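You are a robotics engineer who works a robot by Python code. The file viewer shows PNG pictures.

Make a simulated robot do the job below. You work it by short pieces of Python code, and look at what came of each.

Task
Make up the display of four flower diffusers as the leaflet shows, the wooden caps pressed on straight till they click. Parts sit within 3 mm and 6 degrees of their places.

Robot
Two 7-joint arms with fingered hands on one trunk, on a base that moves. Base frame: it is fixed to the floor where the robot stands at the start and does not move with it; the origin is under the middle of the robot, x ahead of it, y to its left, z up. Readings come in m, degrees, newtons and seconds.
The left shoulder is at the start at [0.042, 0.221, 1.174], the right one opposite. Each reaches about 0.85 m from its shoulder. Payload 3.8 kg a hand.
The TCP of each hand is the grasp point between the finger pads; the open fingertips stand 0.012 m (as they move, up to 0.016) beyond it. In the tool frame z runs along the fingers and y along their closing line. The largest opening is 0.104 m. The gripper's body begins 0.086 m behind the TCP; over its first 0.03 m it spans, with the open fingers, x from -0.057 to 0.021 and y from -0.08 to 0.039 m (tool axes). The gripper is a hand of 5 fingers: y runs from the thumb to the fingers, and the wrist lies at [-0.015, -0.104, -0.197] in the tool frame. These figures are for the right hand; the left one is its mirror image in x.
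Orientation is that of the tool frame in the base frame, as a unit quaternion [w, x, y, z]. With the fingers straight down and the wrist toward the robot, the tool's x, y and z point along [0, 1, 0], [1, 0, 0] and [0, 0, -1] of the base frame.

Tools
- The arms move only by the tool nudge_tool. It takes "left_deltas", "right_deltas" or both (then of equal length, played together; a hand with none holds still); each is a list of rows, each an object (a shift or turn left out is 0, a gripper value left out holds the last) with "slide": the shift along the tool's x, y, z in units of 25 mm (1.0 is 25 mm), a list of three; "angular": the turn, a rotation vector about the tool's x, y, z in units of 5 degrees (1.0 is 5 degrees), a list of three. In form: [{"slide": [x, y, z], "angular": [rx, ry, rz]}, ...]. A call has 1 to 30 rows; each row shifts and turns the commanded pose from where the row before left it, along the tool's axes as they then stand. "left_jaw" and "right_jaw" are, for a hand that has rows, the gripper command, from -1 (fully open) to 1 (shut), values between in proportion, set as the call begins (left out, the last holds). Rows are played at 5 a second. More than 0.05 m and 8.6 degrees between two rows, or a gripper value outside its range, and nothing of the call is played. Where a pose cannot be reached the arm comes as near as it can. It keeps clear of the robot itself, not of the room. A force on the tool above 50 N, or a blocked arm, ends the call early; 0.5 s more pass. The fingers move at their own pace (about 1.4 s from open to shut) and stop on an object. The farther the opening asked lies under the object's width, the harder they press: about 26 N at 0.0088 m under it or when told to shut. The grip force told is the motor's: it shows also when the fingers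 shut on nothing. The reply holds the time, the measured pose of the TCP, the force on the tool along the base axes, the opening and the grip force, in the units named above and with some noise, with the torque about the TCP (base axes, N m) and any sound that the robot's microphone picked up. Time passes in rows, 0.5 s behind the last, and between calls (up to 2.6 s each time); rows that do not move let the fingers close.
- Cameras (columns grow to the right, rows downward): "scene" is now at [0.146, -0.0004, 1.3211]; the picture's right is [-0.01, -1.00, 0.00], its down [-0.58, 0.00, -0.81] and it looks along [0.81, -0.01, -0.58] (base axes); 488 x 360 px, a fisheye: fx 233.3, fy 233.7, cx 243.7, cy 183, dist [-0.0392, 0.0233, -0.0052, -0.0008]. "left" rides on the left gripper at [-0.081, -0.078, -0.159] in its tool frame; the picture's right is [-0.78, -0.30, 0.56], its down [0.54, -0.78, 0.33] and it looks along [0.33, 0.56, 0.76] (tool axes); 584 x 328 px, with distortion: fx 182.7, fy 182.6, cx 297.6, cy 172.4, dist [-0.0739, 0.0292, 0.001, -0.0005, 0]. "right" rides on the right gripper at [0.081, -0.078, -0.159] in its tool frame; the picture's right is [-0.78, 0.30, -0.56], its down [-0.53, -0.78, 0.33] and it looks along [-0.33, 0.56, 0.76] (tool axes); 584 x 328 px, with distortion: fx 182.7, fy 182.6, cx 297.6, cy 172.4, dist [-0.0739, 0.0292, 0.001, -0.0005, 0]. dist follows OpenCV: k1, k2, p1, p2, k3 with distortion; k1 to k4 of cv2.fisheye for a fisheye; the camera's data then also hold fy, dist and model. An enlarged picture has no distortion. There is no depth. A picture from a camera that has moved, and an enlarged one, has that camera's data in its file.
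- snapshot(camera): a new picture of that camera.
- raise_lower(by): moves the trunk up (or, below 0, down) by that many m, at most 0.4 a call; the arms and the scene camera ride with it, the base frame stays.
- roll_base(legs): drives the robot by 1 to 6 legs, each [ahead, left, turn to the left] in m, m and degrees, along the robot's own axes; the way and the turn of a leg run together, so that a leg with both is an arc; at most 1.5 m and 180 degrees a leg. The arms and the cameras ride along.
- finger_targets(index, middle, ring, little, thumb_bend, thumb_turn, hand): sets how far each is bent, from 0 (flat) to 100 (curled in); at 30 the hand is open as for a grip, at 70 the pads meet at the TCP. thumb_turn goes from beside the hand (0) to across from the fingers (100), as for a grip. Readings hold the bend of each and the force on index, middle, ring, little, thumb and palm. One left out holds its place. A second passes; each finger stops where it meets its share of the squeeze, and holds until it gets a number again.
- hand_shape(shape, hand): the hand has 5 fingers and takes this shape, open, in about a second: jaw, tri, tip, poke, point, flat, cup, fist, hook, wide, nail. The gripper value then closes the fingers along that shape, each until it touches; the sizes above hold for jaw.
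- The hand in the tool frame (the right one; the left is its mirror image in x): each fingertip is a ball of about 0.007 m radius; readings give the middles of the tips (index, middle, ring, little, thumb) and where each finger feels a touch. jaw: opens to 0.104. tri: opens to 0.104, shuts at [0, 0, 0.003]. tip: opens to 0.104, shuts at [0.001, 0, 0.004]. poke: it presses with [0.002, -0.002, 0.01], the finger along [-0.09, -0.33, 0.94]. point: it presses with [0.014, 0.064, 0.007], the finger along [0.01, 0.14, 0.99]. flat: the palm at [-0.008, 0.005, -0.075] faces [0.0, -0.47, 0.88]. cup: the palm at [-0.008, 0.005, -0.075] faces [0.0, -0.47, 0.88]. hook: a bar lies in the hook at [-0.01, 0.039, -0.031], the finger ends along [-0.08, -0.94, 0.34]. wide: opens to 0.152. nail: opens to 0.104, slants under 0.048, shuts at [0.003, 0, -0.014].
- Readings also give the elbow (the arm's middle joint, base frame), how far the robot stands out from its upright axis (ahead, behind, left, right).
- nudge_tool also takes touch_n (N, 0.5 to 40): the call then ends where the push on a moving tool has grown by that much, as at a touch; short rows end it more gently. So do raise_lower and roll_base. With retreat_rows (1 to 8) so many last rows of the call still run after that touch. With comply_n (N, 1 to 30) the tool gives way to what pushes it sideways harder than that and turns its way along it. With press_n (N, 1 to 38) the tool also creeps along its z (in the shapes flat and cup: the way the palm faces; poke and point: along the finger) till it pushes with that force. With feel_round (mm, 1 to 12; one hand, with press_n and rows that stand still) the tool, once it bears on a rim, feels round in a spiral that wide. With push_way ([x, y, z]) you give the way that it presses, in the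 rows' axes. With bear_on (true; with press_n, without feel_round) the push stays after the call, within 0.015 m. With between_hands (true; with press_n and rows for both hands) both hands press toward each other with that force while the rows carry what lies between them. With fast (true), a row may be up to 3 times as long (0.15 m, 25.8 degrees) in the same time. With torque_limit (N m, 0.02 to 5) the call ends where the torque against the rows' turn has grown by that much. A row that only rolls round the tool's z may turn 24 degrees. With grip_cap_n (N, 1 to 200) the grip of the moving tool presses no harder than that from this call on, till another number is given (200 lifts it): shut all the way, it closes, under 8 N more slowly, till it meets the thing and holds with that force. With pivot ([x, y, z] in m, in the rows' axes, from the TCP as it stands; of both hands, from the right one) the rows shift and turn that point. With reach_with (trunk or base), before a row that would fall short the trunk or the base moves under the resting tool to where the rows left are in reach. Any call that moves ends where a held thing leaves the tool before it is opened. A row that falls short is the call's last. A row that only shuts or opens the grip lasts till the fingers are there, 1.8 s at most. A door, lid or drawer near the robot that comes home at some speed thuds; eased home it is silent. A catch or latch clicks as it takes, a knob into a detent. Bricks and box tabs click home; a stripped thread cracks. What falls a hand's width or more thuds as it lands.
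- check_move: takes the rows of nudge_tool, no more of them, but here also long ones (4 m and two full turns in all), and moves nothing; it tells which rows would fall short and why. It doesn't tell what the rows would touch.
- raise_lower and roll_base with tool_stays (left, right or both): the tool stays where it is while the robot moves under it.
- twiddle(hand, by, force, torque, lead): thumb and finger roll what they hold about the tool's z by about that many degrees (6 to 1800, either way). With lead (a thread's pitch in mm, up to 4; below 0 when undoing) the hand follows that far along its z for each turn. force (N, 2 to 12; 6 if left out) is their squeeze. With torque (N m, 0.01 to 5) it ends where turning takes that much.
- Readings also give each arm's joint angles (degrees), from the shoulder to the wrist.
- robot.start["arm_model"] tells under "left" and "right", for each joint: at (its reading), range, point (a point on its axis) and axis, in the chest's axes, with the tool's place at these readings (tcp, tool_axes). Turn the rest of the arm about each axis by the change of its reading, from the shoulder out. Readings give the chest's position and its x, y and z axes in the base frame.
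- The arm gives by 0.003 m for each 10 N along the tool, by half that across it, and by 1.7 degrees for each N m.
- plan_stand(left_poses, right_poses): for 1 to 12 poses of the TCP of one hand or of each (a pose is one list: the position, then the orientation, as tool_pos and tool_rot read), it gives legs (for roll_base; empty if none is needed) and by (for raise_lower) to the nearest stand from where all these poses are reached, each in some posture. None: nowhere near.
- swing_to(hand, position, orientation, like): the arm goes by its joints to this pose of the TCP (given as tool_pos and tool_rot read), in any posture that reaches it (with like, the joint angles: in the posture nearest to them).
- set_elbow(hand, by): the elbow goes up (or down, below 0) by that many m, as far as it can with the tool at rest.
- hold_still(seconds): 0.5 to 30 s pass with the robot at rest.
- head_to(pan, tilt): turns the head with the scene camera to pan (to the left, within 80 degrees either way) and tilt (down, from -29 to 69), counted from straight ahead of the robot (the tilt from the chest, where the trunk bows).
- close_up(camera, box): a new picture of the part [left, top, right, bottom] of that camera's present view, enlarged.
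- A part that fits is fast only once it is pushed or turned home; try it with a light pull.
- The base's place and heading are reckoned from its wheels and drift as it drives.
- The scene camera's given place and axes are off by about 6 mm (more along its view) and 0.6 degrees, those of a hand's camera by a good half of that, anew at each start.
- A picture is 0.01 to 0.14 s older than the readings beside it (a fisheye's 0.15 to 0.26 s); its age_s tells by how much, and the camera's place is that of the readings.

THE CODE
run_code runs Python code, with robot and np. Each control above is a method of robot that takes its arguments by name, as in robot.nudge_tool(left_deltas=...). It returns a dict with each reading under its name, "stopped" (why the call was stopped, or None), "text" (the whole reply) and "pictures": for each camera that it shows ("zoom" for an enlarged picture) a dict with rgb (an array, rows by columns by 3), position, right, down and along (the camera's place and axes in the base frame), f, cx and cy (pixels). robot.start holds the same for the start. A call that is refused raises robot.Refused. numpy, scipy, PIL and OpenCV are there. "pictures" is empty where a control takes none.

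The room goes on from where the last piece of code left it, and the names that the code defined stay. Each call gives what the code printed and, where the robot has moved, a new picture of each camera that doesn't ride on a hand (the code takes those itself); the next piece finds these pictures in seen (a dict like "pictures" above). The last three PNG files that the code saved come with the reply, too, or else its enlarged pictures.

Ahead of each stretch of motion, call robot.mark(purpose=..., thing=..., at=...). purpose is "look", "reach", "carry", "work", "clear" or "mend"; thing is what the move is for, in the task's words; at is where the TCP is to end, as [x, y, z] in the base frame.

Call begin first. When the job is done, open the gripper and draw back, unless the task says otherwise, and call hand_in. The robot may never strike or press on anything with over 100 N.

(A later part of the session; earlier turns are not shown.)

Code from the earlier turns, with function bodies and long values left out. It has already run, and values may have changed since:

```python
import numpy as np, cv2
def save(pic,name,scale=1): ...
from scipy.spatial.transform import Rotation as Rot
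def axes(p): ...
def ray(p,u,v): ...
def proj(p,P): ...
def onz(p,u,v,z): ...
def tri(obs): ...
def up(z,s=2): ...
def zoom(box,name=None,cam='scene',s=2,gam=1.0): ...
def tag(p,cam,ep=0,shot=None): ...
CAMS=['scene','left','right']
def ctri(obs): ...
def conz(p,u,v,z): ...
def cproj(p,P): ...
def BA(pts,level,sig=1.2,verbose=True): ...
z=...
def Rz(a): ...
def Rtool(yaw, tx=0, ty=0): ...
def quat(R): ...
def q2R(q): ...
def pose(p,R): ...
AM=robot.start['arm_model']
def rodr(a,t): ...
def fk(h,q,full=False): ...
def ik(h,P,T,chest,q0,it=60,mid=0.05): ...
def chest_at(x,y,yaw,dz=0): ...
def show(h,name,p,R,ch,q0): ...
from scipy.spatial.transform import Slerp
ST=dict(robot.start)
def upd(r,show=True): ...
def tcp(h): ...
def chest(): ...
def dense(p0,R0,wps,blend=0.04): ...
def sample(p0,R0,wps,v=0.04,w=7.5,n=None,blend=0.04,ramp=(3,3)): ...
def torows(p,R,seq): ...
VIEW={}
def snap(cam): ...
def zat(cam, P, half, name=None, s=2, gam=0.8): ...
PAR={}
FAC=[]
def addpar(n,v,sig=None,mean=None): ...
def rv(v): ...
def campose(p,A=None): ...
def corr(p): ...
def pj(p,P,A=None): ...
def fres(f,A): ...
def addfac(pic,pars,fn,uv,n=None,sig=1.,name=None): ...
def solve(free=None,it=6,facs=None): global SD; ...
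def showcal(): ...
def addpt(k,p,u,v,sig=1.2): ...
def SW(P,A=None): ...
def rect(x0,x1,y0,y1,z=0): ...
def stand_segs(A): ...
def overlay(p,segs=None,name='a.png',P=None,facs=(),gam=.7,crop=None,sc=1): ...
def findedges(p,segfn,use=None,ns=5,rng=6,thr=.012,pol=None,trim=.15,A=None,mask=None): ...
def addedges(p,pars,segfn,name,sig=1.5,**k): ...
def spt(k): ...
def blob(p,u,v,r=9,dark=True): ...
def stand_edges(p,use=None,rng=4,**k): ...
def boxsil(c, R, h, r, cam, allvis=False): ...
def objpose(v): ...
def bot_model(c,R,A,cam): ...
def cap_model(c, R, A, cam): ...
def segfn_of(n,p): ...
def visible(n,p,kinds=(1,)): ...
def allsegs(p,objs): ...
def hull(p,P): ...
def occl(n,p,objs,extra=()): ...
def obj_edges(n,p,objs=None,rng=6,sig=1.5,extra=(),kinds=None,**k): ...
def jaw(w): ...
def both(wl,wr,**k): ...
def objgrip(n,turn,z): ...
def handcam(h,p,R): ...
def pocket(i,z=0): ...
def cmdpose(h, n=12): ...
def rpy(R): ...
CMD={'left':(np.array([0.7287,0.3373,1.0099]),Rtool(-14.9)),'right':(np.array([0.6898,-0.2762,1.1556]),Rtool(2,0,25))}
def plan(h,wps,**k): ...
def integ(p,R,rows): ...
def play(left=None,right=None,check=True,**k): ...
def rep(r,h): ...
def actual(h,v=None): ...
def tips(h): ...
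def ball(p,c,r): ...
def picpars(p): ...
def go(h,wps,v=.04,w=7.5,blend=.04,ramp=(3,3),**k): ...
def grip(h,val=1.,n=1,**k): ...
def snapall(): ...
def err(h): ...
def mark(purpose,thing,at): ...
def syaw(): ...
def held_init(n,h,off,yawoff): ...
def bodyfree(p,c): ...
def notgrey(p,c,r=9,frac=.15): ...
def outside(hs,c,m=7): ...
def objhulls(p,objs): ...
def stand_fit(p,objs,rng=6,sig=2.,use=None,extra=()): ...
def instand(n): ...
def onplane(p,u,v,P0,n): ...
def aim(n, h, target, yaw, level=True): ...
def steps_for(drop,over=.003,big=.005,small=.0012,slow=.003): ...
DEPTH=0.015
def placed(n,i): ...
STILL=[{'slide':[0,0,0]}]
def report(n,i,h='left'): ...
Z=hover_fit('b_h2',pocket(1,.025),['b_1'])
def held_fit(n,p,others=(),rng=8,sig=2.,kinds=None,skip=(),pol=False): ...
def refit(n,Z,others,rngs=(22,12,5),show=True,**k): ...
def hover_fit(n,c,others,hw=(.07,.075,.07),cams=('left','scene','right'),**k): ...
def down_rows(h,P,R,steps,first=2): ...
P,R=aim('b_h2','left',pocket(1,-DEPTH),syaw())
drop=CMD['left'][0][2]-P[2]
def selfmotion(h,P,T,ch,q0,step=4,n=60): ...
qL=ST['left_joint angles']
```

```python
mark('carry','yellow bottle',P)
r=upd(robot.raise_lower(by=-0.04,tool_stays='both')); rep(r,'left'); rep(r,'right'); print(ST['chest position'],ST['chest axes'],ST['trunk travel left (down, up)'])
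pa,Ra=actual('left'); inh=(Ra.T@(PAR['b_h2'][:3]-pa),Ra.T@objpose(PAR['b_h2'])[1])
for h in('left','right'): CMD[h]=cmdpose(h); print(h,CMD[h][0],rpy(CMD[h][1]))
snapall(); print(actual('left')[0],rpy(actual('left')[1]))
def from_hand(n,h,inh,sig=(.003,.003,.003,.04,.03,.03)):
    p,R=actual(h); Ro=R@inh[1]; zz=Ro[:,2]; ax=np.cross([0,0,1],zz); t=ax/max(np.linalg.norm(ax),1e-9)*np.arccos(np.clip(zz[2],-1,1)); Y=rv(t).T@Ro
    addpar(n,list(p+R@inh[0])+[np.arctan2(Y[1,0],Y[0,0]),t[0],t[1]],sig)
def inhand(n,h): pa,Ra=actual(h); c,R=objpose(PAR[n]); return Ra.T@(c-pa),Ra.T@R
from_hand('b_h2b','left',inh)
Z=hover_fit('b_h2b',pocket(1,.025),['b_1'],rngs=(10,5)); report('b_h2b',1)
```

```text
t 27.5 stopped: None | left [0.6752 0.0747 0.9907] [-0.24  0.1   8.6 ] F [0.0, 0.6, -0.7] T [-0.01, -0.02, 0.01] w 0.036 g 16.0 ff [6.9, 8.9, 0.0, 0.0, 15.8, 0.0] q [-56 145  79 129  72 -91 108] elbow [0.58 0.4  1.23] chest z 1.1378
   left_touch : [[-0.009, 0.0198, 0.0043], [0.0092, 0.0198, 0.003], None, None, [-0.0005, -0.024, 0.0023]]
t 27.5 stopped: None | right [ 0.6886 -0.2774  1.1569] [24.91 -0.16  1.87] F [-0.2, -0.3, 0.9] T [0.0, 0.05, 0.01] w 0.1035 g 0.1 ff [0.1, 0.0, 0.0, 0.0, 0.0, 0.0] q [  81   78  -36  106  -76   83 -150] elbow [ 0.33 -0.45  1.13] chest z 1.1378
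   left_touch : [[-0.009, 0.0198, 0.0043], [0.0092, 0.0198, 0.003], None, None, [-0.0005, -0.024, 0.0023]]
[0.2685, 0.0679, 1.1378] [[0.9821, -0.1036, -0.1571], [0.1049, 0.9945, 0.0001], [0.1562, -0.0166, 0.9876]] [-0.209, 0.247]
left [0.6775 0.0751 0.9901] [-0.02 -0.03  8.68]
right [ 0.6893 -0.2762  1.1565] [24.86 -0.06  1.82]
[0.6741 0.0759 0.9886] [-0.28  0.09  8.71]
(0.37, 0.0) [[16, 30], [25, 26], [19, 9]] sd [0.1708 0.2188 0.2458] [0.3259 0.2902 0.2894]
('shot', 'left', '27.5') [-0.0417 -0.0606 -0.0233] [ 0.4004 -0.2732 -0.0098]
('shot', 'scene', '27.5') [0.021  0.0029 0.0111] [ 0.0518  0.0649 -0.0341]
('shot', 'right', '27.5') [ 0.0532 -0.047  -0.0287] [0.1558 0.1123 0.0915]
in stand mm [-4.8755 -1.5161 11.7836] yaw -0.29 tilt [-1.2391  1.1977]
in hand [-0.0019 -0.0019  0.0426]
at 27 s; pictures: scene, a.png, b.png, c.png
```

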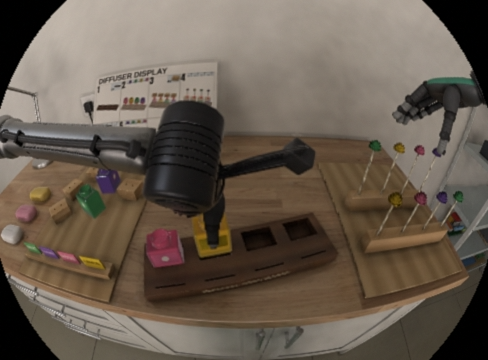

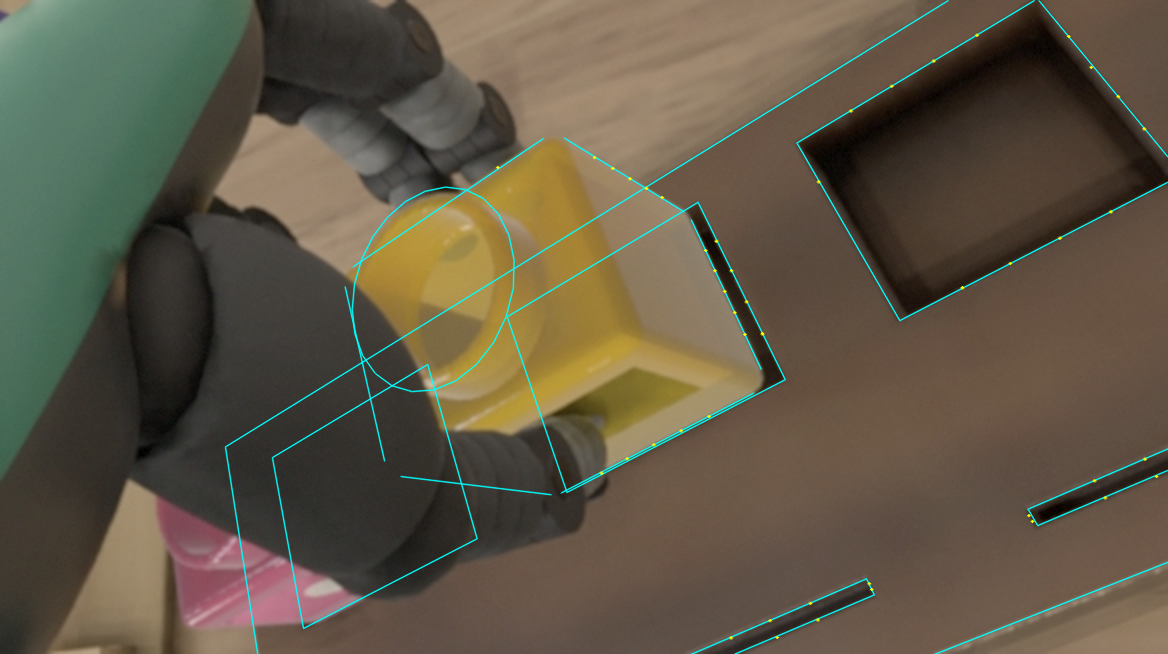

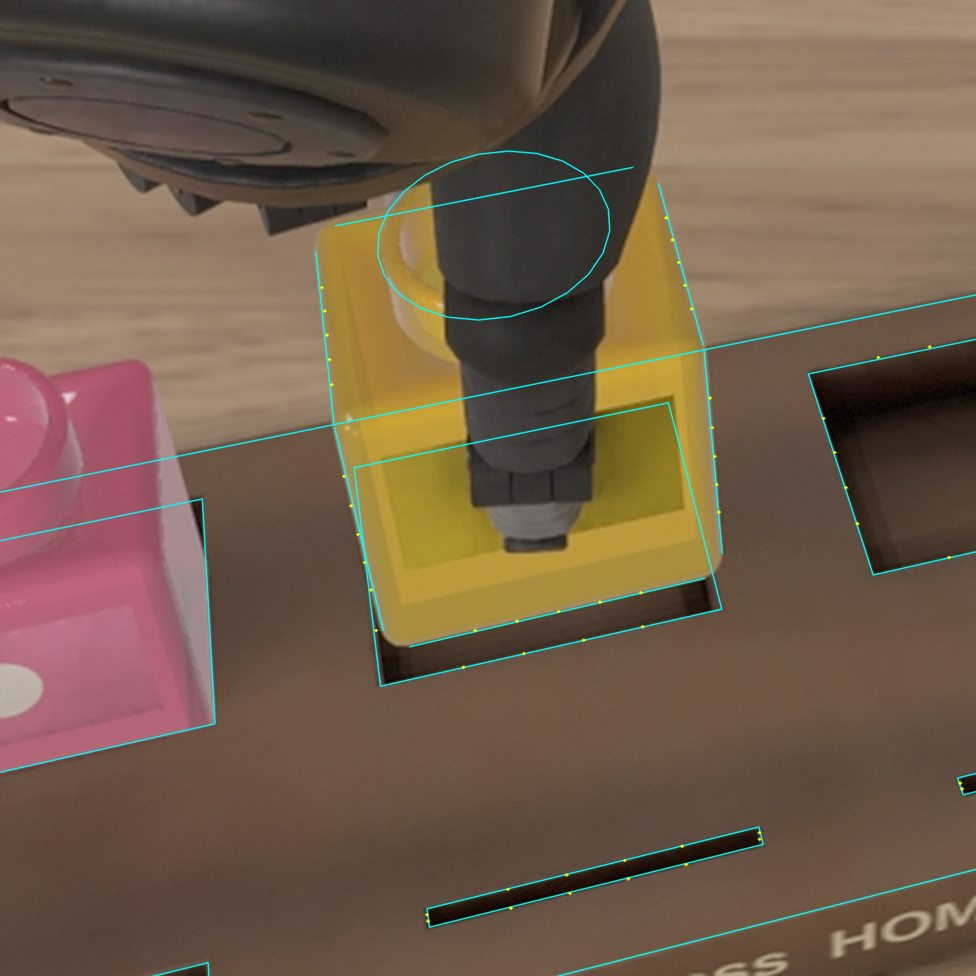

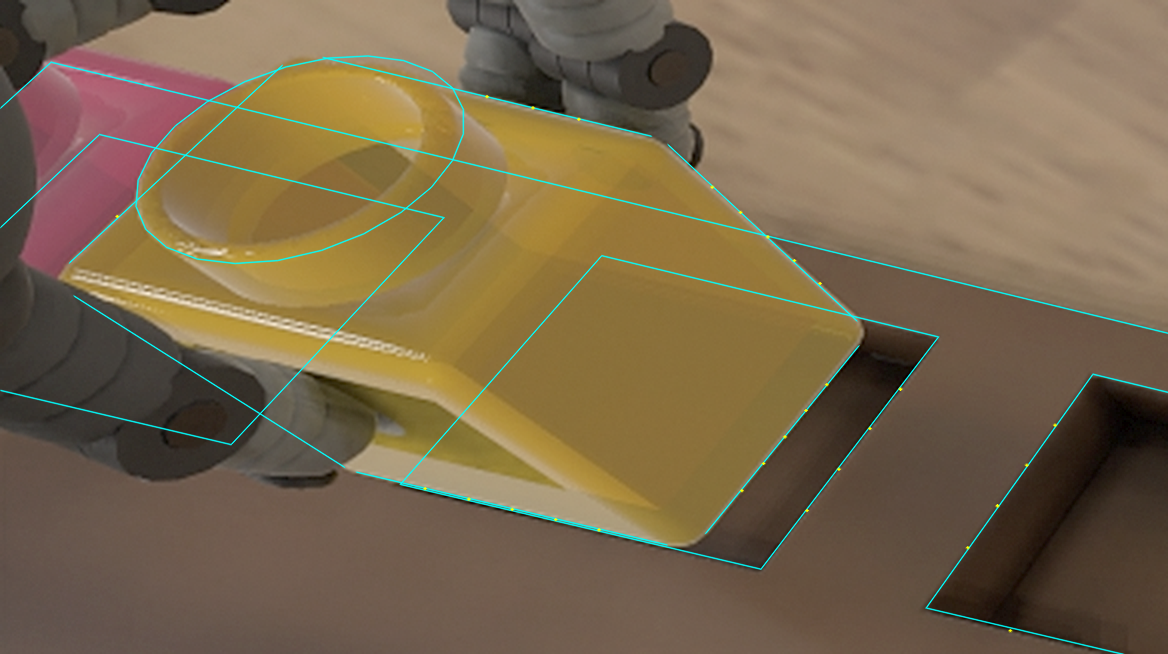

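```python
P,R=aim('b_h2b','left',pocket(1,.003),syaw()); print(P,rpy(R))
full=plan('left',[(P,R),(P-[0,0,.022],R)],v=.005); print(robot.check_move(left_deltas=full)['text'][:200])
inh=inhand('b_h2b','left')
go('left',[(P,R)],v=.006,ramp=(1,2))
snapall(); print(actual('left')[0],rpy(actual('left')[1]))
from_hand('b_h2c','left',inh)
Z=hover_fit('b_h2c',pocket(1,.025),['b_1'],rngs=(8,4)); report('b_h2c',1)
```

```text
[0.6813 0.0763 0.9814] [ 1.22 -1.23  8.95]
every row is in reach
left fingertips at the last pose, as now bent (base frame): [[0.706, 0.071, 0.956], [0.703, 0.089, 0.957], [0.672, 0.099, 1.026], [0.669, 0.111, 1.031], [0.652, 0.072, 0.956]]
t 29.0 stopped: None | left [0.6808 0.0775 0.9811] [ 0.97 -1.13  8.75] F [0.0, 0.3, -1.0] T [-0.03, 0.01, 0.0] w 0.036 g 15.7 ff [6.9, 8.8, 0.0, 0.1, 15.7, 0.1] q [-55 146  76 128  71 -90 109] elbow [0.58 0.39 1.24] chest z 1.1369
   left_touch : [[-0.0093, 0.0206, 0.0035], [0.0087, 0.0199, 0.0025], None, None, [-0.0003, -0.0241, 0.0025]]
   cmd [0.6813 0.0763 0.9814] [ 1.22 -1.23  8.95]
[0.6798 0.0772 0.9808] [ 0.9  -1.19  8.89]
(0.24, 0.0) [[15, 36], [13, 25], [19, 14]] sd [0.1654 0.2354 0.2886] [0.3648 0.3117 0.2946]
('shot', 'left', '29.0') [-0.0485 -0.0119 -0.0127] [ 0.1096 -0.3049 -0.1003]
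('shot', 'scene', '29.0') [ 0.007  -0.0149 -0.0011] [0.074  0.0096 0.0176]
('shot', 'right', '29.0') [-0.024  -0.0095 -0.0163] [ 0.0499 -0.0592 -0.0491]
in stand mm [1.7288 0.1241 2.5733] yaw 0.02 tilt [-0.0358  0.0862]
in hand [-0.0015 -0.0021  0.044 ]
at 29 s; pictures: scene, a.png, b.png, c.png
```

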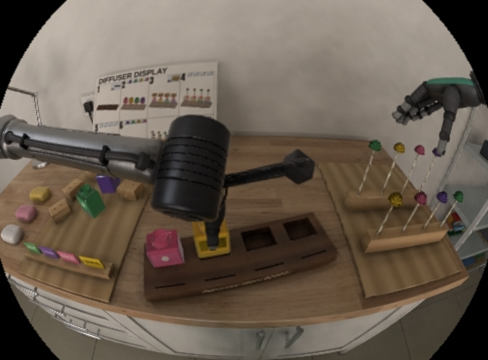

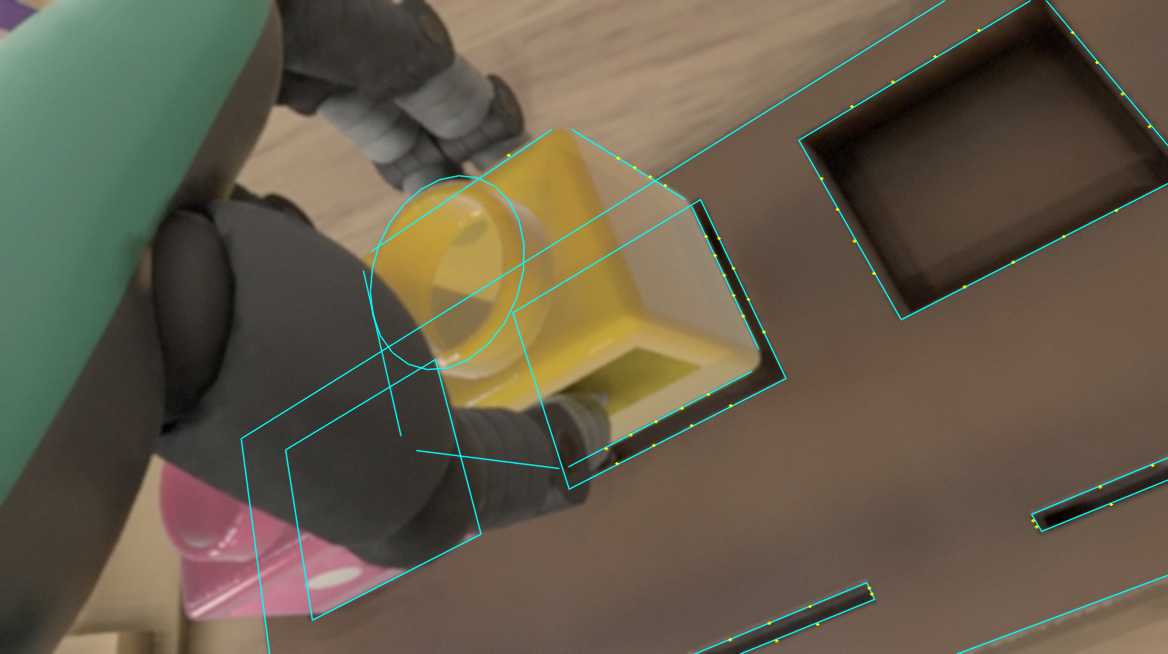

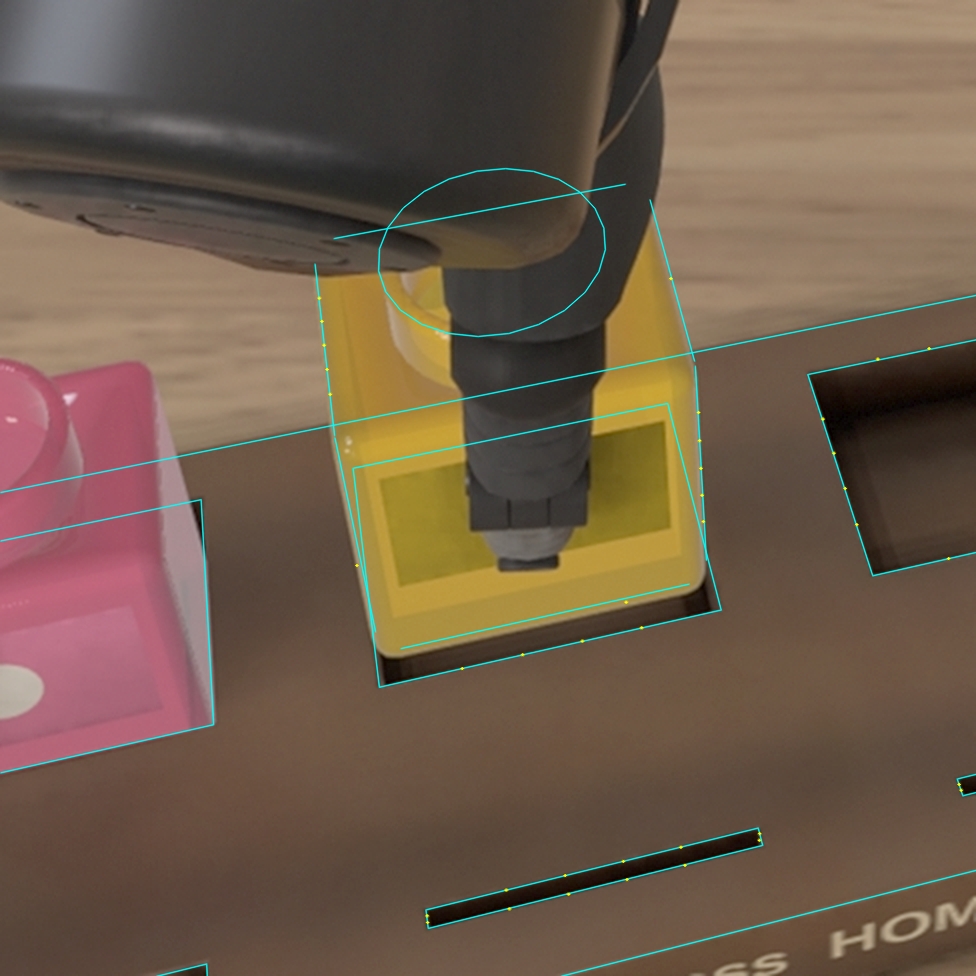

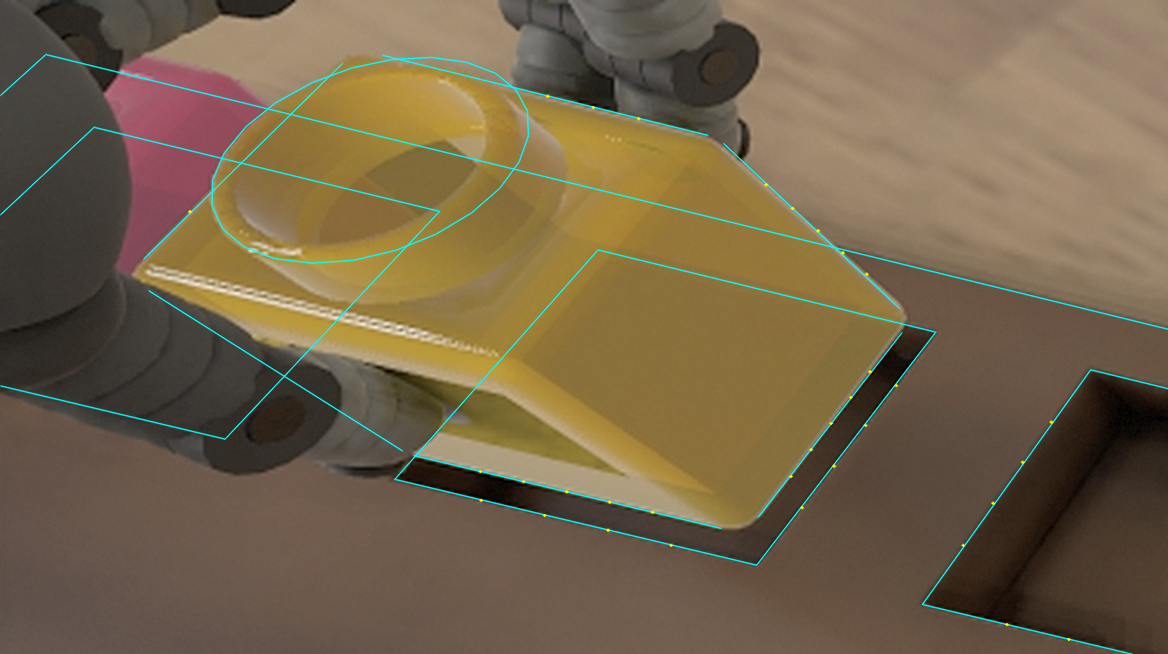

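```python
def dropshot(t):
    FAC[:]=[f for f in FAC if not('pic' in f and f['pic']['shot'][1]==t)]
for t in (26.1,27.5,29.0): dropshot(t)
r=upd(robot.hold_still(seconds=0.5)); rep(r,'left')
snapall(); print(actual('left')[0],rpy(actual('left')[1]),[VIEW[c]['age_s'] for c in CAMS])
from_hand('b_h2d','left',inh)
Z=hover_fit('b_h2d',pocket(1,.025),['b_1'],rngs=(10,4)); print(solve(it=3)); report('b_h2d',1)
```

```text
t 29.6 stopped: None | left [0.6807 0.0774 0.9811] [ 0.97 -1.13  8.75] F [0.4, 0.1, -1.2] T [0.01, 0.0, 0.0] w 0.036 g 16.1 ff [7.1, 8.8, 0.1, 0.1, 15.9, 0.0] q [-55 146  76 129  71 -90 109] elbow [0.58 0.39 1.24] chest z 1.1369
   left_mean force : [-0.3, -0.25, -1.38]
   left_touch : [[-0.0088, 0.0203, 0.0043], [0.0093, 0.0201, 0.004], None, None, [0.0, -0.0237, 0.0034]]
   right_mean force : [-0.04, 0.03, 0.09]
[0.6797 0.0771 0.9808] [ 0.89 -1.21  8.87] [0.204, 0.073, 0.087]
(0.3, 0.0) [[15, 36], [25, 25], [19, 14]] sd [0.1605 0.2239 0.2541] [0.3342 0.3037 0.2932]
('shot', 'left', '29.6') [-0.0474 -0.0256 -0.0166] [ 0.2051 -0.3155 -0.0571]
('shot', 'scene', '29.6') [ 0.0097 -0.0146  0.0006] [0.0525 0.0254 0.0472]
('shot', 'right', '29.6') [-0.0348 -0.0095 -0.0168] [ 0.0467 -0.0717 -0.0807]
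(0.27, 0.001)
in stand mm [1.7319 0.0929 2.1896] yaw -0.1 tilt [-0.1662  0.0527]
in hand [-0.0013 -0.0024  0.0443]
at 30 s; pictures: scene, a.png, b.png, c.png
```

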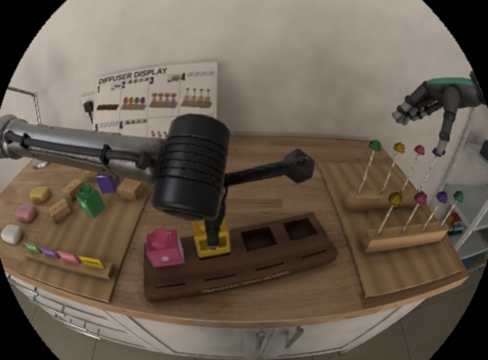

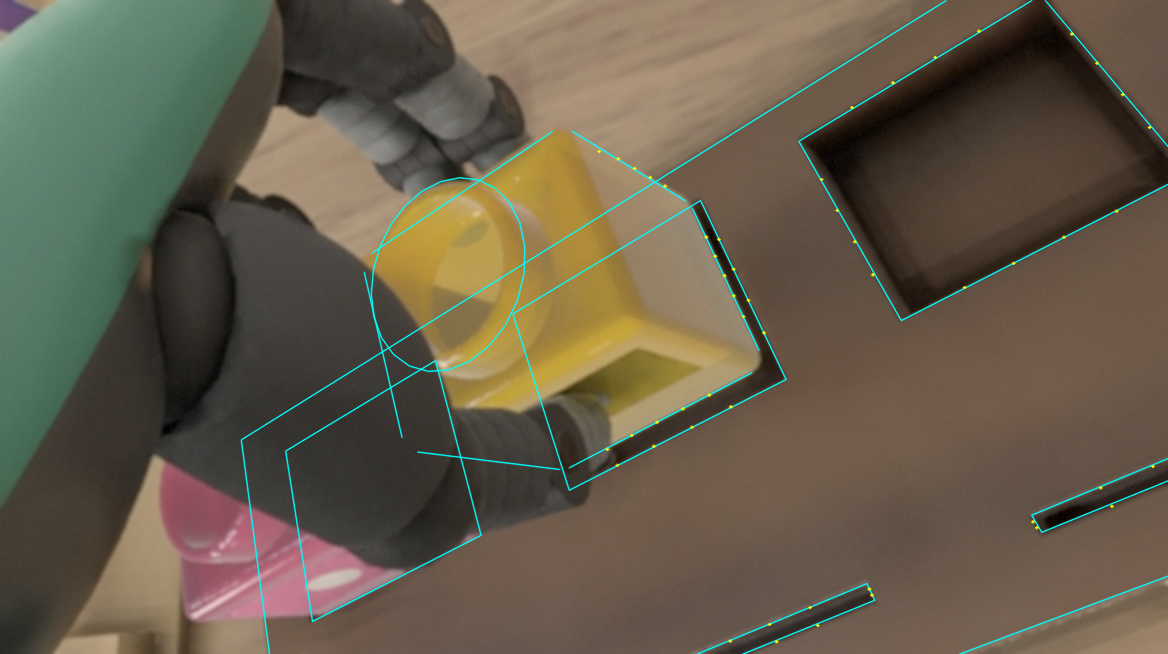

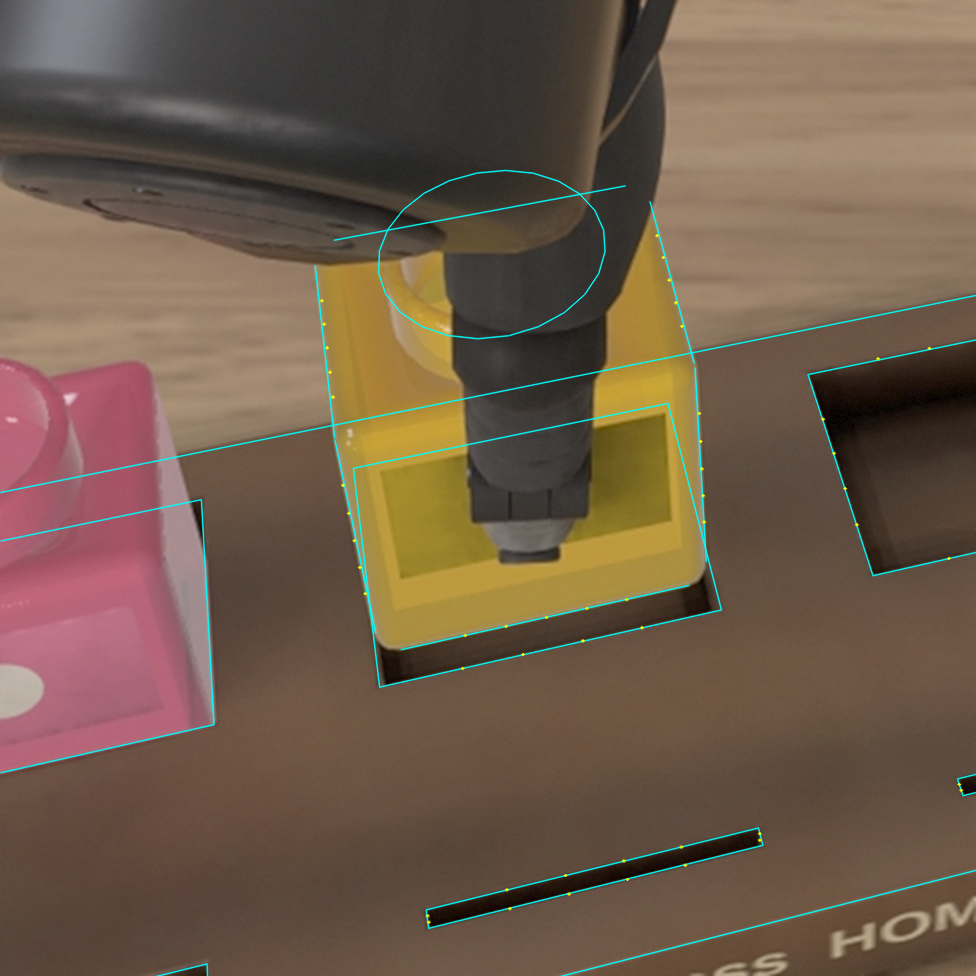

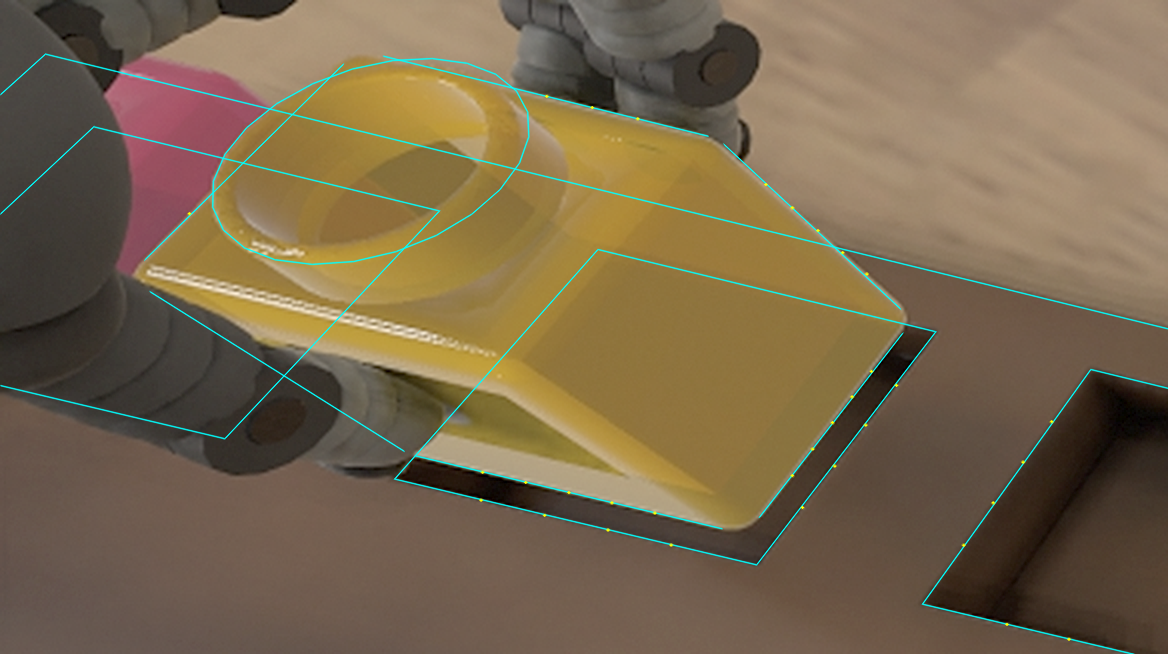

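```python
P,R=aim('b_h2d','left',pocket(1,-DEPTH),syaw()); drop=CMD['left'][0][2]-P[2]; print(P,rpy(R),drop)
mark('carry','yellow bottle',P)
r=play(left=down_rows('left',P,R,[.0003,.0012]+steps_for(drop-.0015,over=.004,big=.004),first=1),touch_n=3)
snapall(); print(actual('left')[0],P, 'bottom',actual('left')[0][2]-.0443,pocket(1,-DEPTH)[2])
placed('b_2',1); z=zat('scene',pocket(1,.02),.07); overlay(z,allsegs(z,['b_2'])+list(stand_segs(PAR)),'a.png');
# preview of a swing by joints to the purple bottle
g,Rg=objgrip('b_pur',-90,PAR['b_pur'][2]+.0445); print(g,rpy(Rg))
ch=chest(); qa=ik('left',CMD['left'][0]+[0,0,.09],CMD['left'][1],ch,ST['left_joint angles'],mid=0)[0]
for q,el,m in selfmotion('left',g+[0,0,.09],Rg,ch,show('left','pur',g+[0,0,.09],Rg,ch,[57,54,-40,87,50,-71,27]),step=12,n=5): print(np.round(q).astype(int),np.round(el,3),round(m,1))
qb=ik('left',g+[0,0,.09],Rg,ch,[57,54,-40,87,50,-71,27])[0]
for t in np.linspace(0,1,9):
    p,R,ax,pp=fk('left',qa+(qb-qa)*t,True); print(np.round(ch[1]@p+ch[0],3),rpy(ch[1]@R),np.round(ch[1]@pp[3]+ch[0],2))
```

```text
[0.6796 0.0758 0.9642] [ 1.39 -1.28  9.05] 0.017188446459171614
t 32.3 stopped: stopped in row 11 (left hand): the force on the tool changed by as much as was asked; the commanded pose now lies on the row's line, as far along as the tool got | left [0.6808 0.0752 0.9644] [ 1.6  -1.34  8.83] F [-0.9, -0.1, -0.2] T [-0.03, 0.02, 0.01] w 0.0361 g 16.3 ff [6.9, 8.4, 0.1, 0.0, 15.6, 0.1] q [-59 147  77 129  68 -92 110] elbow [0.59 0.39 1.22] chest z 1.1332
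   left_touch : [[-0.0094, 0.0196, 0.0041], [0.0086, 0.0199, 0.0031], None, None, [-0.0005, -0.0251, 0.0029]]
   stopped in row 11 (left hand) : the force on the tool changed by as much as was asked; the commanded pose now lies on the row's line, as far along as the tool got
   cmd [0.6795 0.0758 0.9639] [ 1.39 -1.27  9.03]
[0.6789 0.0752 0.9621] [0.6796 0.0758 0.9642] bottom 0.9177894752362135 0.9191784921596986
[0.8975 0.3608 0.959 ] [ 0.    0.   -0.42]
pur            [ 90  61 -57  89  66 -82  28] 0.0 0.0 [0.52 0.51 1.12]
[ 70  47 -24  89  48 -95  20] [0.546 0.468 1.048] 19.9
[ 74  52 -32  89  53 -92  22] [0.539 0.482 1.065] 23.5
[ 78  55 -40  89  58 -88  25] [0.532 0.493 1.083] 27.0
[ 84  58 -49  89  62 -85  27] [0.526 0.502 1.099] 30.3
[ 90  61 -57  89  66 -82  28] [0.521 0.508 1.115] 33.4
[ 96  62 -66  89  69 -79  29] [0.516 0.512 1.13 ] 36.3
[103  63 -75  89  72 -76  30] [0.512 0.515 1.144] 39.0
[110  64 -84  89  75 -73  31] [0.508 0.516 1.158] 41.7
[116  64 -93  89  78 -71  32] [0.505 0.517 1.171] 44.3
[0.68  0.076 1.054] [ 1.39 -1.27  9.03] [0.57 0.4  1.25]
[0.754 0.196 1.103] [ 5.5  -9.41 21.18] [0.51 0.45 1.29]
[0.782 0.326 1.149] [  4.47 -12.44  32.87] [0.45 0.5  1.29]
[0.777 0.441 1.161] [  0.82 -10.17  41.36] [0.4  0.54 1.26]
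[0.768 0.515 1.134] [-3.29 -4.51 43.93] [0.38 0.56 1.21]
[0.778 0.536 1.086] [-6.95  1.35 39.55] [0.38 0.57 1.15]
[0.812 0.506 1.045] [-9.2   4.47 29.09] [0.42 0.56 1.11]
[0.857 0.439 1.031] [-7.76  3.56 14.89] [0.47 0.54 1.1 ]
[0.898 0.361 1.049] [ 0.   -0.   -0.42] [0.52 0.51 1.12]
at 32 s; pictures: scene, a.png
```

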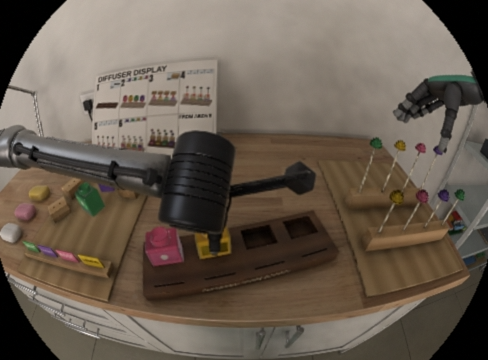

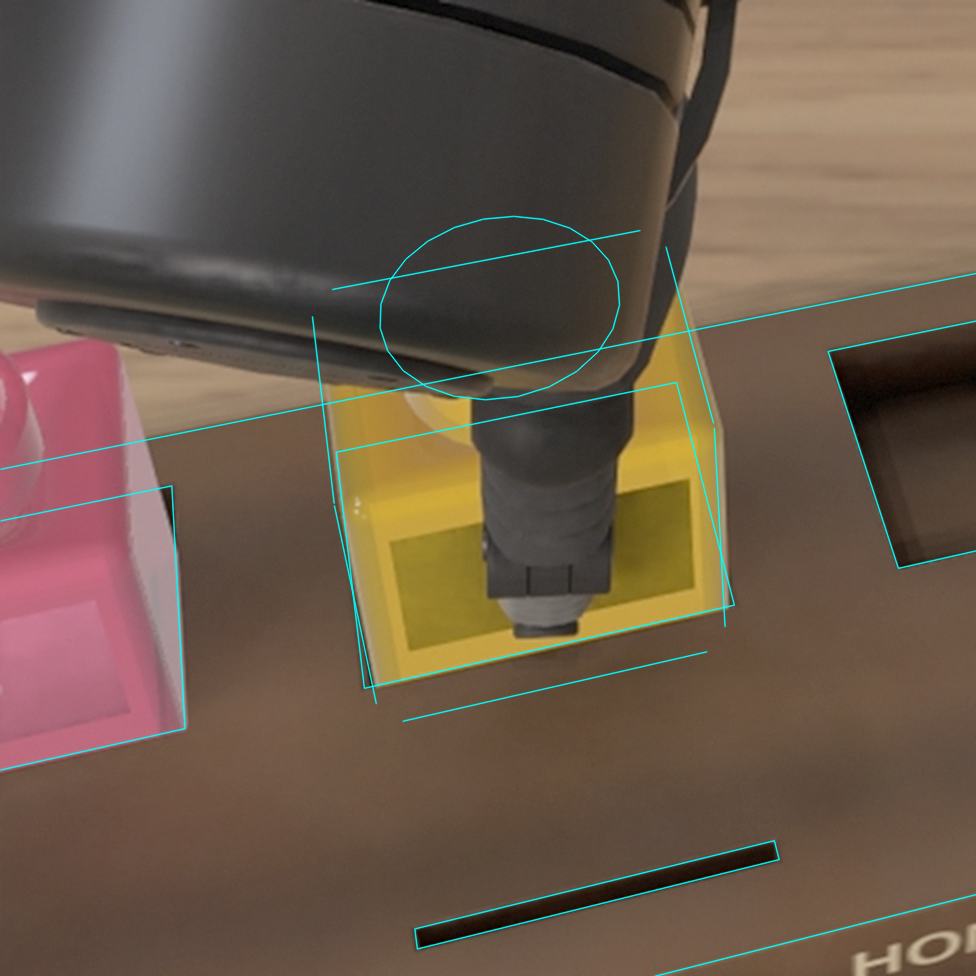

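```python
DEPTH=0.0157; placed('b_1',0); placed('b_2',1)
p0,R0_=CMD['left']
mark('clear','yellow bottle',p0+[0,0,.075])
play(left=STILL+plan('left',[(p0+[0,0,.075],R0_)],ramp=(2,1)),left_jaw=jaw(.076))
ch=chest(); qa=np.array(ST['left_joint angles']); hp=g+[0,0,.085]
for like in ([57,40,-10,89,40,-100,15],[70,47,-24,89,48,-95,20],[50,50,-20,89,45,-90,20]):
    qb,e,a,el=ik('left',hp,Rg,ch,like,mid=0); Pp=np.array([ch[1]@fk('left',qa+(qb-qa)*t)[0]+ch[0] for t in np.linspace(0,1,21)])
    d=Pp[-1]-Pp[0]; d/=np.linalg.norm(d); print(np.round(qb),round(e,1),el,np.linalg.norm(np.cross(Pp-Pp[0],d),axis=1).max(),Pp[:,2].min(),Pp[:,1].max())
```

```text
t 34.6 stopped: None | left [0.6784 0.0766 1.0396] [ 1.6  -1.34  8.9 ] F [0.1, -0.3, 0.5] T [-0.03, 0.01, 0.02] w 0.0781 g 0.0 ff [0.0, 0.1, 0.0, 0.0, 0.0, 0.1] q [-49 146  82 126  80 -94 104] elbow [0.57 0.4  1.26] chest z 1.1367
   cmd [0.6795 0.0758 1.0389] [ 1.39 -1.27  9.03]
[  64.   39.  -13.   89.   38. -100.   14.] 0.0 [0.5556 0.4376 1.0214] 0.24951998753591834 1.022951409326639 0.5761816053284817
[ 68.  47. -24.  89.  48. -94.  20.] 0.0 [0.543  0.4687 1.0478] 0.22986859160549575 1.0277913382948203 0.5552967531629965
[ 67.  45. -21.  89.  45. -96.  18.] 0.0 [0.5466 0.4605 1.0396] 0.23492788957039962 1.0266444390304825 0.5607983742921765
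at 35 s; pictures: scene
```

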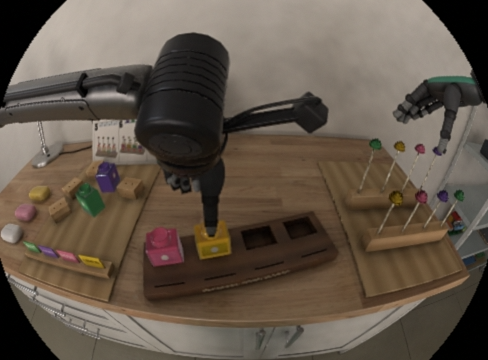

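```python
best=[]
hp=g+[0,0,.09]
for qb,el,m in selfmotion('left',hp,Rg,ch,ik('left',hp,Rg,ch,[90,61,-57,89,66,-82,28],mid=0)[0],step=14,n=6):
    Pp=np.array([ch[1]@fk('left',qa+(qb-qa)*t)[0]+ch[0] for t in np.linspace(0,1,21)])
    d=Pp[-1]-Pp[0]; d/=np.linalg.norm(d); dv=np.linalg.norm(np.cross(Pp-Pp[0],d),axis=1).max()
    print(np.round(qb),el,round(dv,3),round(Pp[:,2].min(),3),round(Pp[:,1].max(),3),round(np.linalg.norm(np.diff(Pp,axis=0),axis=1).sum(),3))
```

```text
[  65.   38.  -12.   89.   37. -101.   13.] [0.5587 0.4336 1.022 ] 0.252 1.026 0.579 0.904
[ 67.  44. -20.  89.  44. -97.  17.] [0.5497 0.4567 1.0394] 0.237 1.03 0.564 0.859
[ 71.  50. -28.  89.  51. -93.  21.] [0.5409 0.4757 1.059 ] 0.225 1.033 0.551 0.822
[ 76.  54. -37.  89.  57. -89.  24.] [0.5329 0.4902 1.0794] 0.217 1.034 0.541 0.796
[ 82.  58. -47.  89.  62. -85.  27.] [0.5259 0.5006 1.0991] 0.212 1.034 0.535 0.779
[ 89.  61. -57.  89.  66. -81.  28.] [0.5198 0.5078 1.1176] 0.209 1.031 0.532 0.769
[ 97.  63. -68.  89.  70. -78.  30.] [0.5146 0.5124 1.1348] 0.208 1.028 0.529 0.764
[105.  64. -78.  89.  73. -75.  31.] [0.51   0.5152 1.151 ] 0.208 1.024 0.526 0.761
[113.  64. -89.  89.  77. -72.  32.] [0.5058 0.5164 1.1667] 0.208 1.02 0.524 0.759
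[121.  64. -99.  89.  80. -68.  32.] [0.5019 0.5164 1.1825] 0.207 1.013 0.521 0.759
[ 129.   63. -109.   89.   84.  -65.   33.] [0.4981 0.5149 1.1988] 0.204 1.006 0.515 0.759
at 35 s; pictures: none, as the robot has not moved
```

```python
mark('reach','purple bottle',g)
try:
    r=upd(robot.swing_to(hand='left',position=[float(a) for a in hp],orientation=[float(a) for a in quat(Rg)],like=[80,57,-44,89,60,-86,26]))
    rep(r,'left'); CMD['left']=cmdpose('left'); print(CMD['left'][0],rpy(CMD['left'][1]),hp)
except robot.Refused as e: print('refused',e)
```

```text
t 38.9 stopped: None | left [0.8972 0.3599 1.0497] [ 0.08  0.41 -0.49] F [0.2, 0.2, 0.1] T [-0.01, -0.04, -0.04] w 0.0781 g 0.0 ff [0.1, 0.0, 0.1, 0.0, 0.0, 0.0] q [-25 129  32  88 104 -50  31] elbow [0.48 0.48 1.27] chest z 1.1339
[0.8974 0.3608 1.0496] [-0.    0.   -0.43] [0.8975 0.3608 1.049 ]
at 39 s; pictures: scene
```

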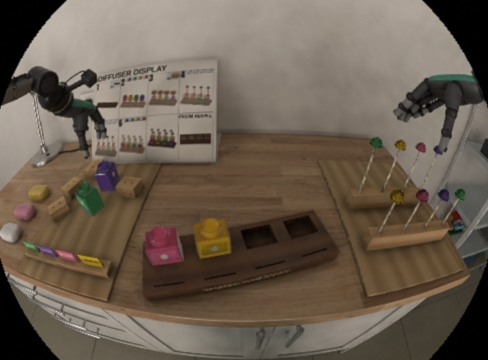

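```python
ch=chest(); qa=np.array(ST['left_joint angles'])
def swingcost(qa,qb):
    X=[fk('left',qa+(qb-qa)*t) for t in np.linspace(0,1,21)]; Pp=np.array([ch[1]@x[0]+ch[0] for x in X])
    d=Pp[-1]-Pp[0]; t=np.clip((Pp-Pp[0])@d/max(d@d,1e-9),0,1); dv=np.linalg.norm(Pp-Pp[0]-t[:,None]*d,axis=1).max()
    tilt=max(np.degrees(np.arccos(-(ch[1]@x[1])[2,2])) for x in X)
    return round(dv,3),round(Pp[:,2].min(),3),round(np.linalg.norm(np.diff(Pp,axis=0),axis=1).sum(),3),round(tilt)
for nm,p,yaw,q0 in [('p4',pocket(3,.12),-81,[74,15,-69,91,72,-68,-6]),('mid',[.76,.2,1.06],-50,[60,50,-50,105,70,-70,0]),('mid2',[.76,.3,1.06],-30,[60,60,-50,115,70,-70,10]),('mid3',[.74,.33,1.06],-50,[40,70,-30,115,80,-60,-10]),('same',hp-[0,0,.02],0,[80,57,-44,89,60,-86,26])]:
    print(nm)
    for qb,el,m in selfmotion('left',p,Rtool(yaw),ch,ik('left',p,Rtool(yaw),ch,q0,mid=0)[0],step=22,n=4): print('  ',np.round(qb).astype(int),np.round(el,2),round(m),swingcost(qa,qb))
print('self');
for qb,el,m in selfmotion('left',hp,Rg,ch,qa,step=15,n=8): print('  ',np.round(qb).astype(int),np.round(el,2),round(m))
```

```text
p4
code48:6: RuntimeWarning: invalid value encountered in arccos
  tilt=max(np.degrees(np.arccos(-(ch[1]@x[1])[2,2])) for x in X)
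Traceback (most recent call last):
  File "code48", line 10, in <module>
    for qb,el,m in selfmotion('left',p,Rtool(yaw),ch,ik('left',p,Rtool(yaw),ch,q0,mid=0)[0],step=22,n=4): print('  ',np.round(qb).astype(int),np.round(el,2),round(m),swingcost(qa,qb))
                                                                                                                                                                      ~~~~~~~~~^^^^^^^
  File "code48", line 7, in swingcost
    return round(dv,3),round(Pp[:,2].min(),3),round(np.linalg.norm(np.diff(Pp,axis=0),axis=1).sum(),3),round(tilt)
                                                                                                       ~~~~~^^^^^^
ValueError: cannot convert float NaN to integer
at 39 s; pictures: none, as the robot has not moved
```

```python
def swingcost(qa,qb):
    X=[fk('left',qa+(qb-qa)*t) for t in np.linspace(0,1,21)]; Pp=np.array([ch[1]@x[0]+ch[0] for x in X])
    d=Pp[-1]-Pp[0]; t=np.clip((Pp-Pp[0])@d/max(d@d,1e-9),0,1); dv=np.linalg.norm(Pp-Pp[0]-t[:,None]*d,axis=1).max()
    tilt=max(np.degrees(np.arccos(min(1,-(ch[1]@x[1])[2,2]))) for x in X)
    return [float(a) for a in(round(dv,3),round(Pp[:,2].min(),3),round(np.linalg.norm(np.diff(Pp,axis=0),axis=1).sum(),3),round(tilt))]
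for nm,p,yaw,q0 in [('p4',pocket(3,.12),-81,[74,15,-69,91,72,-68,-6]),('mid',[.76,.2,1.06],-50,[60,50,-50,105,70,-70,0]),('mid2',[.76,.3,1.06],-30,[60,60,-50,115,70,-70,10]),('mid3',[.74,.33,1.06],-50,[40,70,-30,115,80,-60,-10]),('same',hp-[0,0,.02],0,[80,57,-44,89,60,-86,26])]:
    print(nm)
    for qb,el,m in selfmotion('left',p,Rtool(yaw),ch,ik('left',p,Rtool(yaw),ch,q0,mid=0)[0],step=22,n=4): print('  ',np.round(qb).astype(int),np.round(el,2),round(m),swingcost(qa,qb))
print('self');
for qb,el,m in selfmotion('left',hp,Rg,ch,qa,step=15,n=8): print('  ',np.round(qb).astype(int),np.round(el,2),round(m))
```

```text
p4
   [  67  -12  -28   92   46 -109  -14] [0.57 0.18 1.  ] 6 [0.248, 0.833, 1.032, 28.0]
   [  73   -2  -37   92   59 -101   -8] [0.6  0.23 1.02] 14 [0.223, 0.862, 0.983, 29.0]
   [ 81   6 -47  92  70 -92  -3] [0.61 0.26 1.05] 23 [0.203, 0.889, 0.943, 30.0]
   [ 90  13 -59  92  81 -82  -1] [0.62 0.29 1.1 ] 33 [0.187, 0.914, 0.911, 32.0]
   [100  18 -71  92  92 -73   0] [0.62 0.32 1.14] 41 [0.177, 0.937, 0.889, 35.0]
   [111  20 -83  92 102 -63  -1] [0.61 0.33 1.19] 43 [0.168, 0.956, 0.874, 38.0]
   [121  20 -95  92 113 -55  -5] [0.6  0.33 1.23] 43 [0.163, 0.971, 0.864, 42.0]
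mid
   [  58   24   -6  112   58 -116   -5] [0.56 0.38 0.97] -1 [0.187, 0.966, 0.548, 13.0]
   [  61   36  -15  112   69 -106    0] [0.55 0.43 1.  ] 9 [0.171, 0.981, 0.512, 13.0]
   [ 66  48 -25 112  78 -96   3] [0.54 0.47 1.04] 19 [0.16, 0.995, 0.488, 13.0]
   [ 75  56 -38 112  85 -87   4] [0.52 0.5  1.08] 28 [0.155, 1.006, 0.478, 13.0]
   [ 86  62 -52 112  91 -79   5] [0.51 0.51 1.11] 32 [0.157, 1.013, 0.483, 13.0]
   [ 99  66 -68 112  96 -73   4] [0.5  0.52 1.14] 32 [0.162, 1.016, 0.497, 15.0]
   [113  67 -84 112 100 -68   4] [0.49 0.53 1.16] 32 [0.17, 1.016, 0.514, 17.0]
mid2
   [  51   45   -1  116   65 -109    7] [0.51 0.47 0.99] 6 [0.16, 1.012, 0.389, 8.0]
   [ 53  58  -9 116  74 -98  11] [0.49 0.51 1.03] 17 [0.146, 1.024, 0.358, 7.0]
   [ 59  68 -20 116  81 -88  13] [0.47 0.54 1.07] 27 [0.14, 1.033, 0.347, 7.0]
   [ 70  75 -35 116  86 -81  14] [0.45 0.55 1.1 ] 28 [0.146, 1.037, 0.357, 7.0]
   [ 84  78 -50 116  90 -77  14] [0.44 0.55 1.12] 28 [0.158, 1.038, 0.382, 7.0]
   [ 98  80 -66 116  92 -74  14] [0.44 0.56 1.14] 28 [0.172, 1.036, 0.411, 9.0]
   [113  81 -82 116  93 -72  14] [0.43 0.56 1.15] 28 [0.186, 1.032, 0.442, 11.0]
mid3
   [  49   43    8  111   75 -115  -15] [0.51 0.47 0.98] 0 [0.147, 1.025, 0.367, 9.0]
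   [  47   56    2  111   85 -103  -13] [0.48 0.51 1.02] 12 [0.13, 1.035, 0.332, 8.0]
   [ 48  68  -7 111  94 -91 -12] [0.45 0.54 1.06] 24 [0.119, 1.043, 0.308, 6.0]
   [ 55  77 -18 111 101 -83 -14] [0.43 0.56 1.1 ] 32 [0.119, 1.048, 0.307, 5.0]
   [ 67  82 -33 111 105 -79 -15] [0.42 0.56 1.12] 33 [0.13, 1.049, 0.327, 5.0]
   [ 81  84 -49 111 107 -77 -15] [0.42 0.56 1.13] 33 [0.146, 1.047, 0.359, 6.0]
   [ 96  85 -65 111 108 -75 -16] [0.41 0.56 1.14] 33 [0.163, 1.043, 0.393, 7.0]
same
   [  61   32   -5   90   29 -102    9] [0.56 0.41 1.  ] 13 [0.256, 0.966, 0.584, 5.0]
   [ 64  42 -17  90  41 -97  17] [0.55 0.45 1.02] 18 [0.244, 0.972, 0.552, 5.0]
   [ 69  51 -29  90  51 -90  23] [0.53 0.48 1.05] 25 [0.237, 0.977, 0.533, 7.0]
   [ 78  58 -44  90  59 -84  27] [0.52 0.5  1.08] 31 [0.236, 0.979, 0.53, 9.0]
   [ 89  62 -60  90  66 -78  30] [0.52 0.51 1.11] 37 [0.239, 0.977, 0.54, 11.0]
   [101  64 -76  90  72 -74  32] [0.51 0.52 1.14] 41 [0.243, 0.972, 0.556, 14.0]
   [114  65 -93  90  77 -69  33] [0.5  0.52 1.16] 46 [0.248, 0.964, 0.574, 17.0]
self
   [-79 117 108  88  71 -77  30] [0.51 0.51 1.14] -13
   [-71 116  96  88  75 -73  31] [0.51 0.52 1.16] -5
   [-62 116  85  88  79 -70  32] [0.5  0.52 1.17] 4
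   [-54 117  74  88  83 -67  33] [0.5  0.52 1.19] 12
   [-45 118  63  88  87 -63  33] [0.5  0.51 1.21] 21
   [-38 121  52  88  91 -59  33] [0.49 0.51 1.23] 26
   [-31 124  41  88  97 -54  33] [0.49 0.5  1.25] 23
   [-25 129  32  88 103 -49  32] [0.48 0.49 1.27] 18
   [-21 134  23  88 111 -44  29] [0.48 0.47 1.3 ] 13
   [-18 140  15  88 120 -39  26] [0.48 0.45 1.32] 7
   [-17 146   9  88 130 -35  21] [0.48 0.43 1.33] 1
   [-16 151   3  88 141 -31  14] [0.48 0.41 1.35] -4
   [-16 156  -1  88 152 -29   7] [0.48 0.39 1.36] -9
   [-16 160  -5  88 163 -27   0] [0.49 0.37 1.36] -13
   [-17 164  -9  88 174 -27  -8] [0.49 0.35 1.37] -17
at 39 s; pictures: none, as the robot has not moved
```

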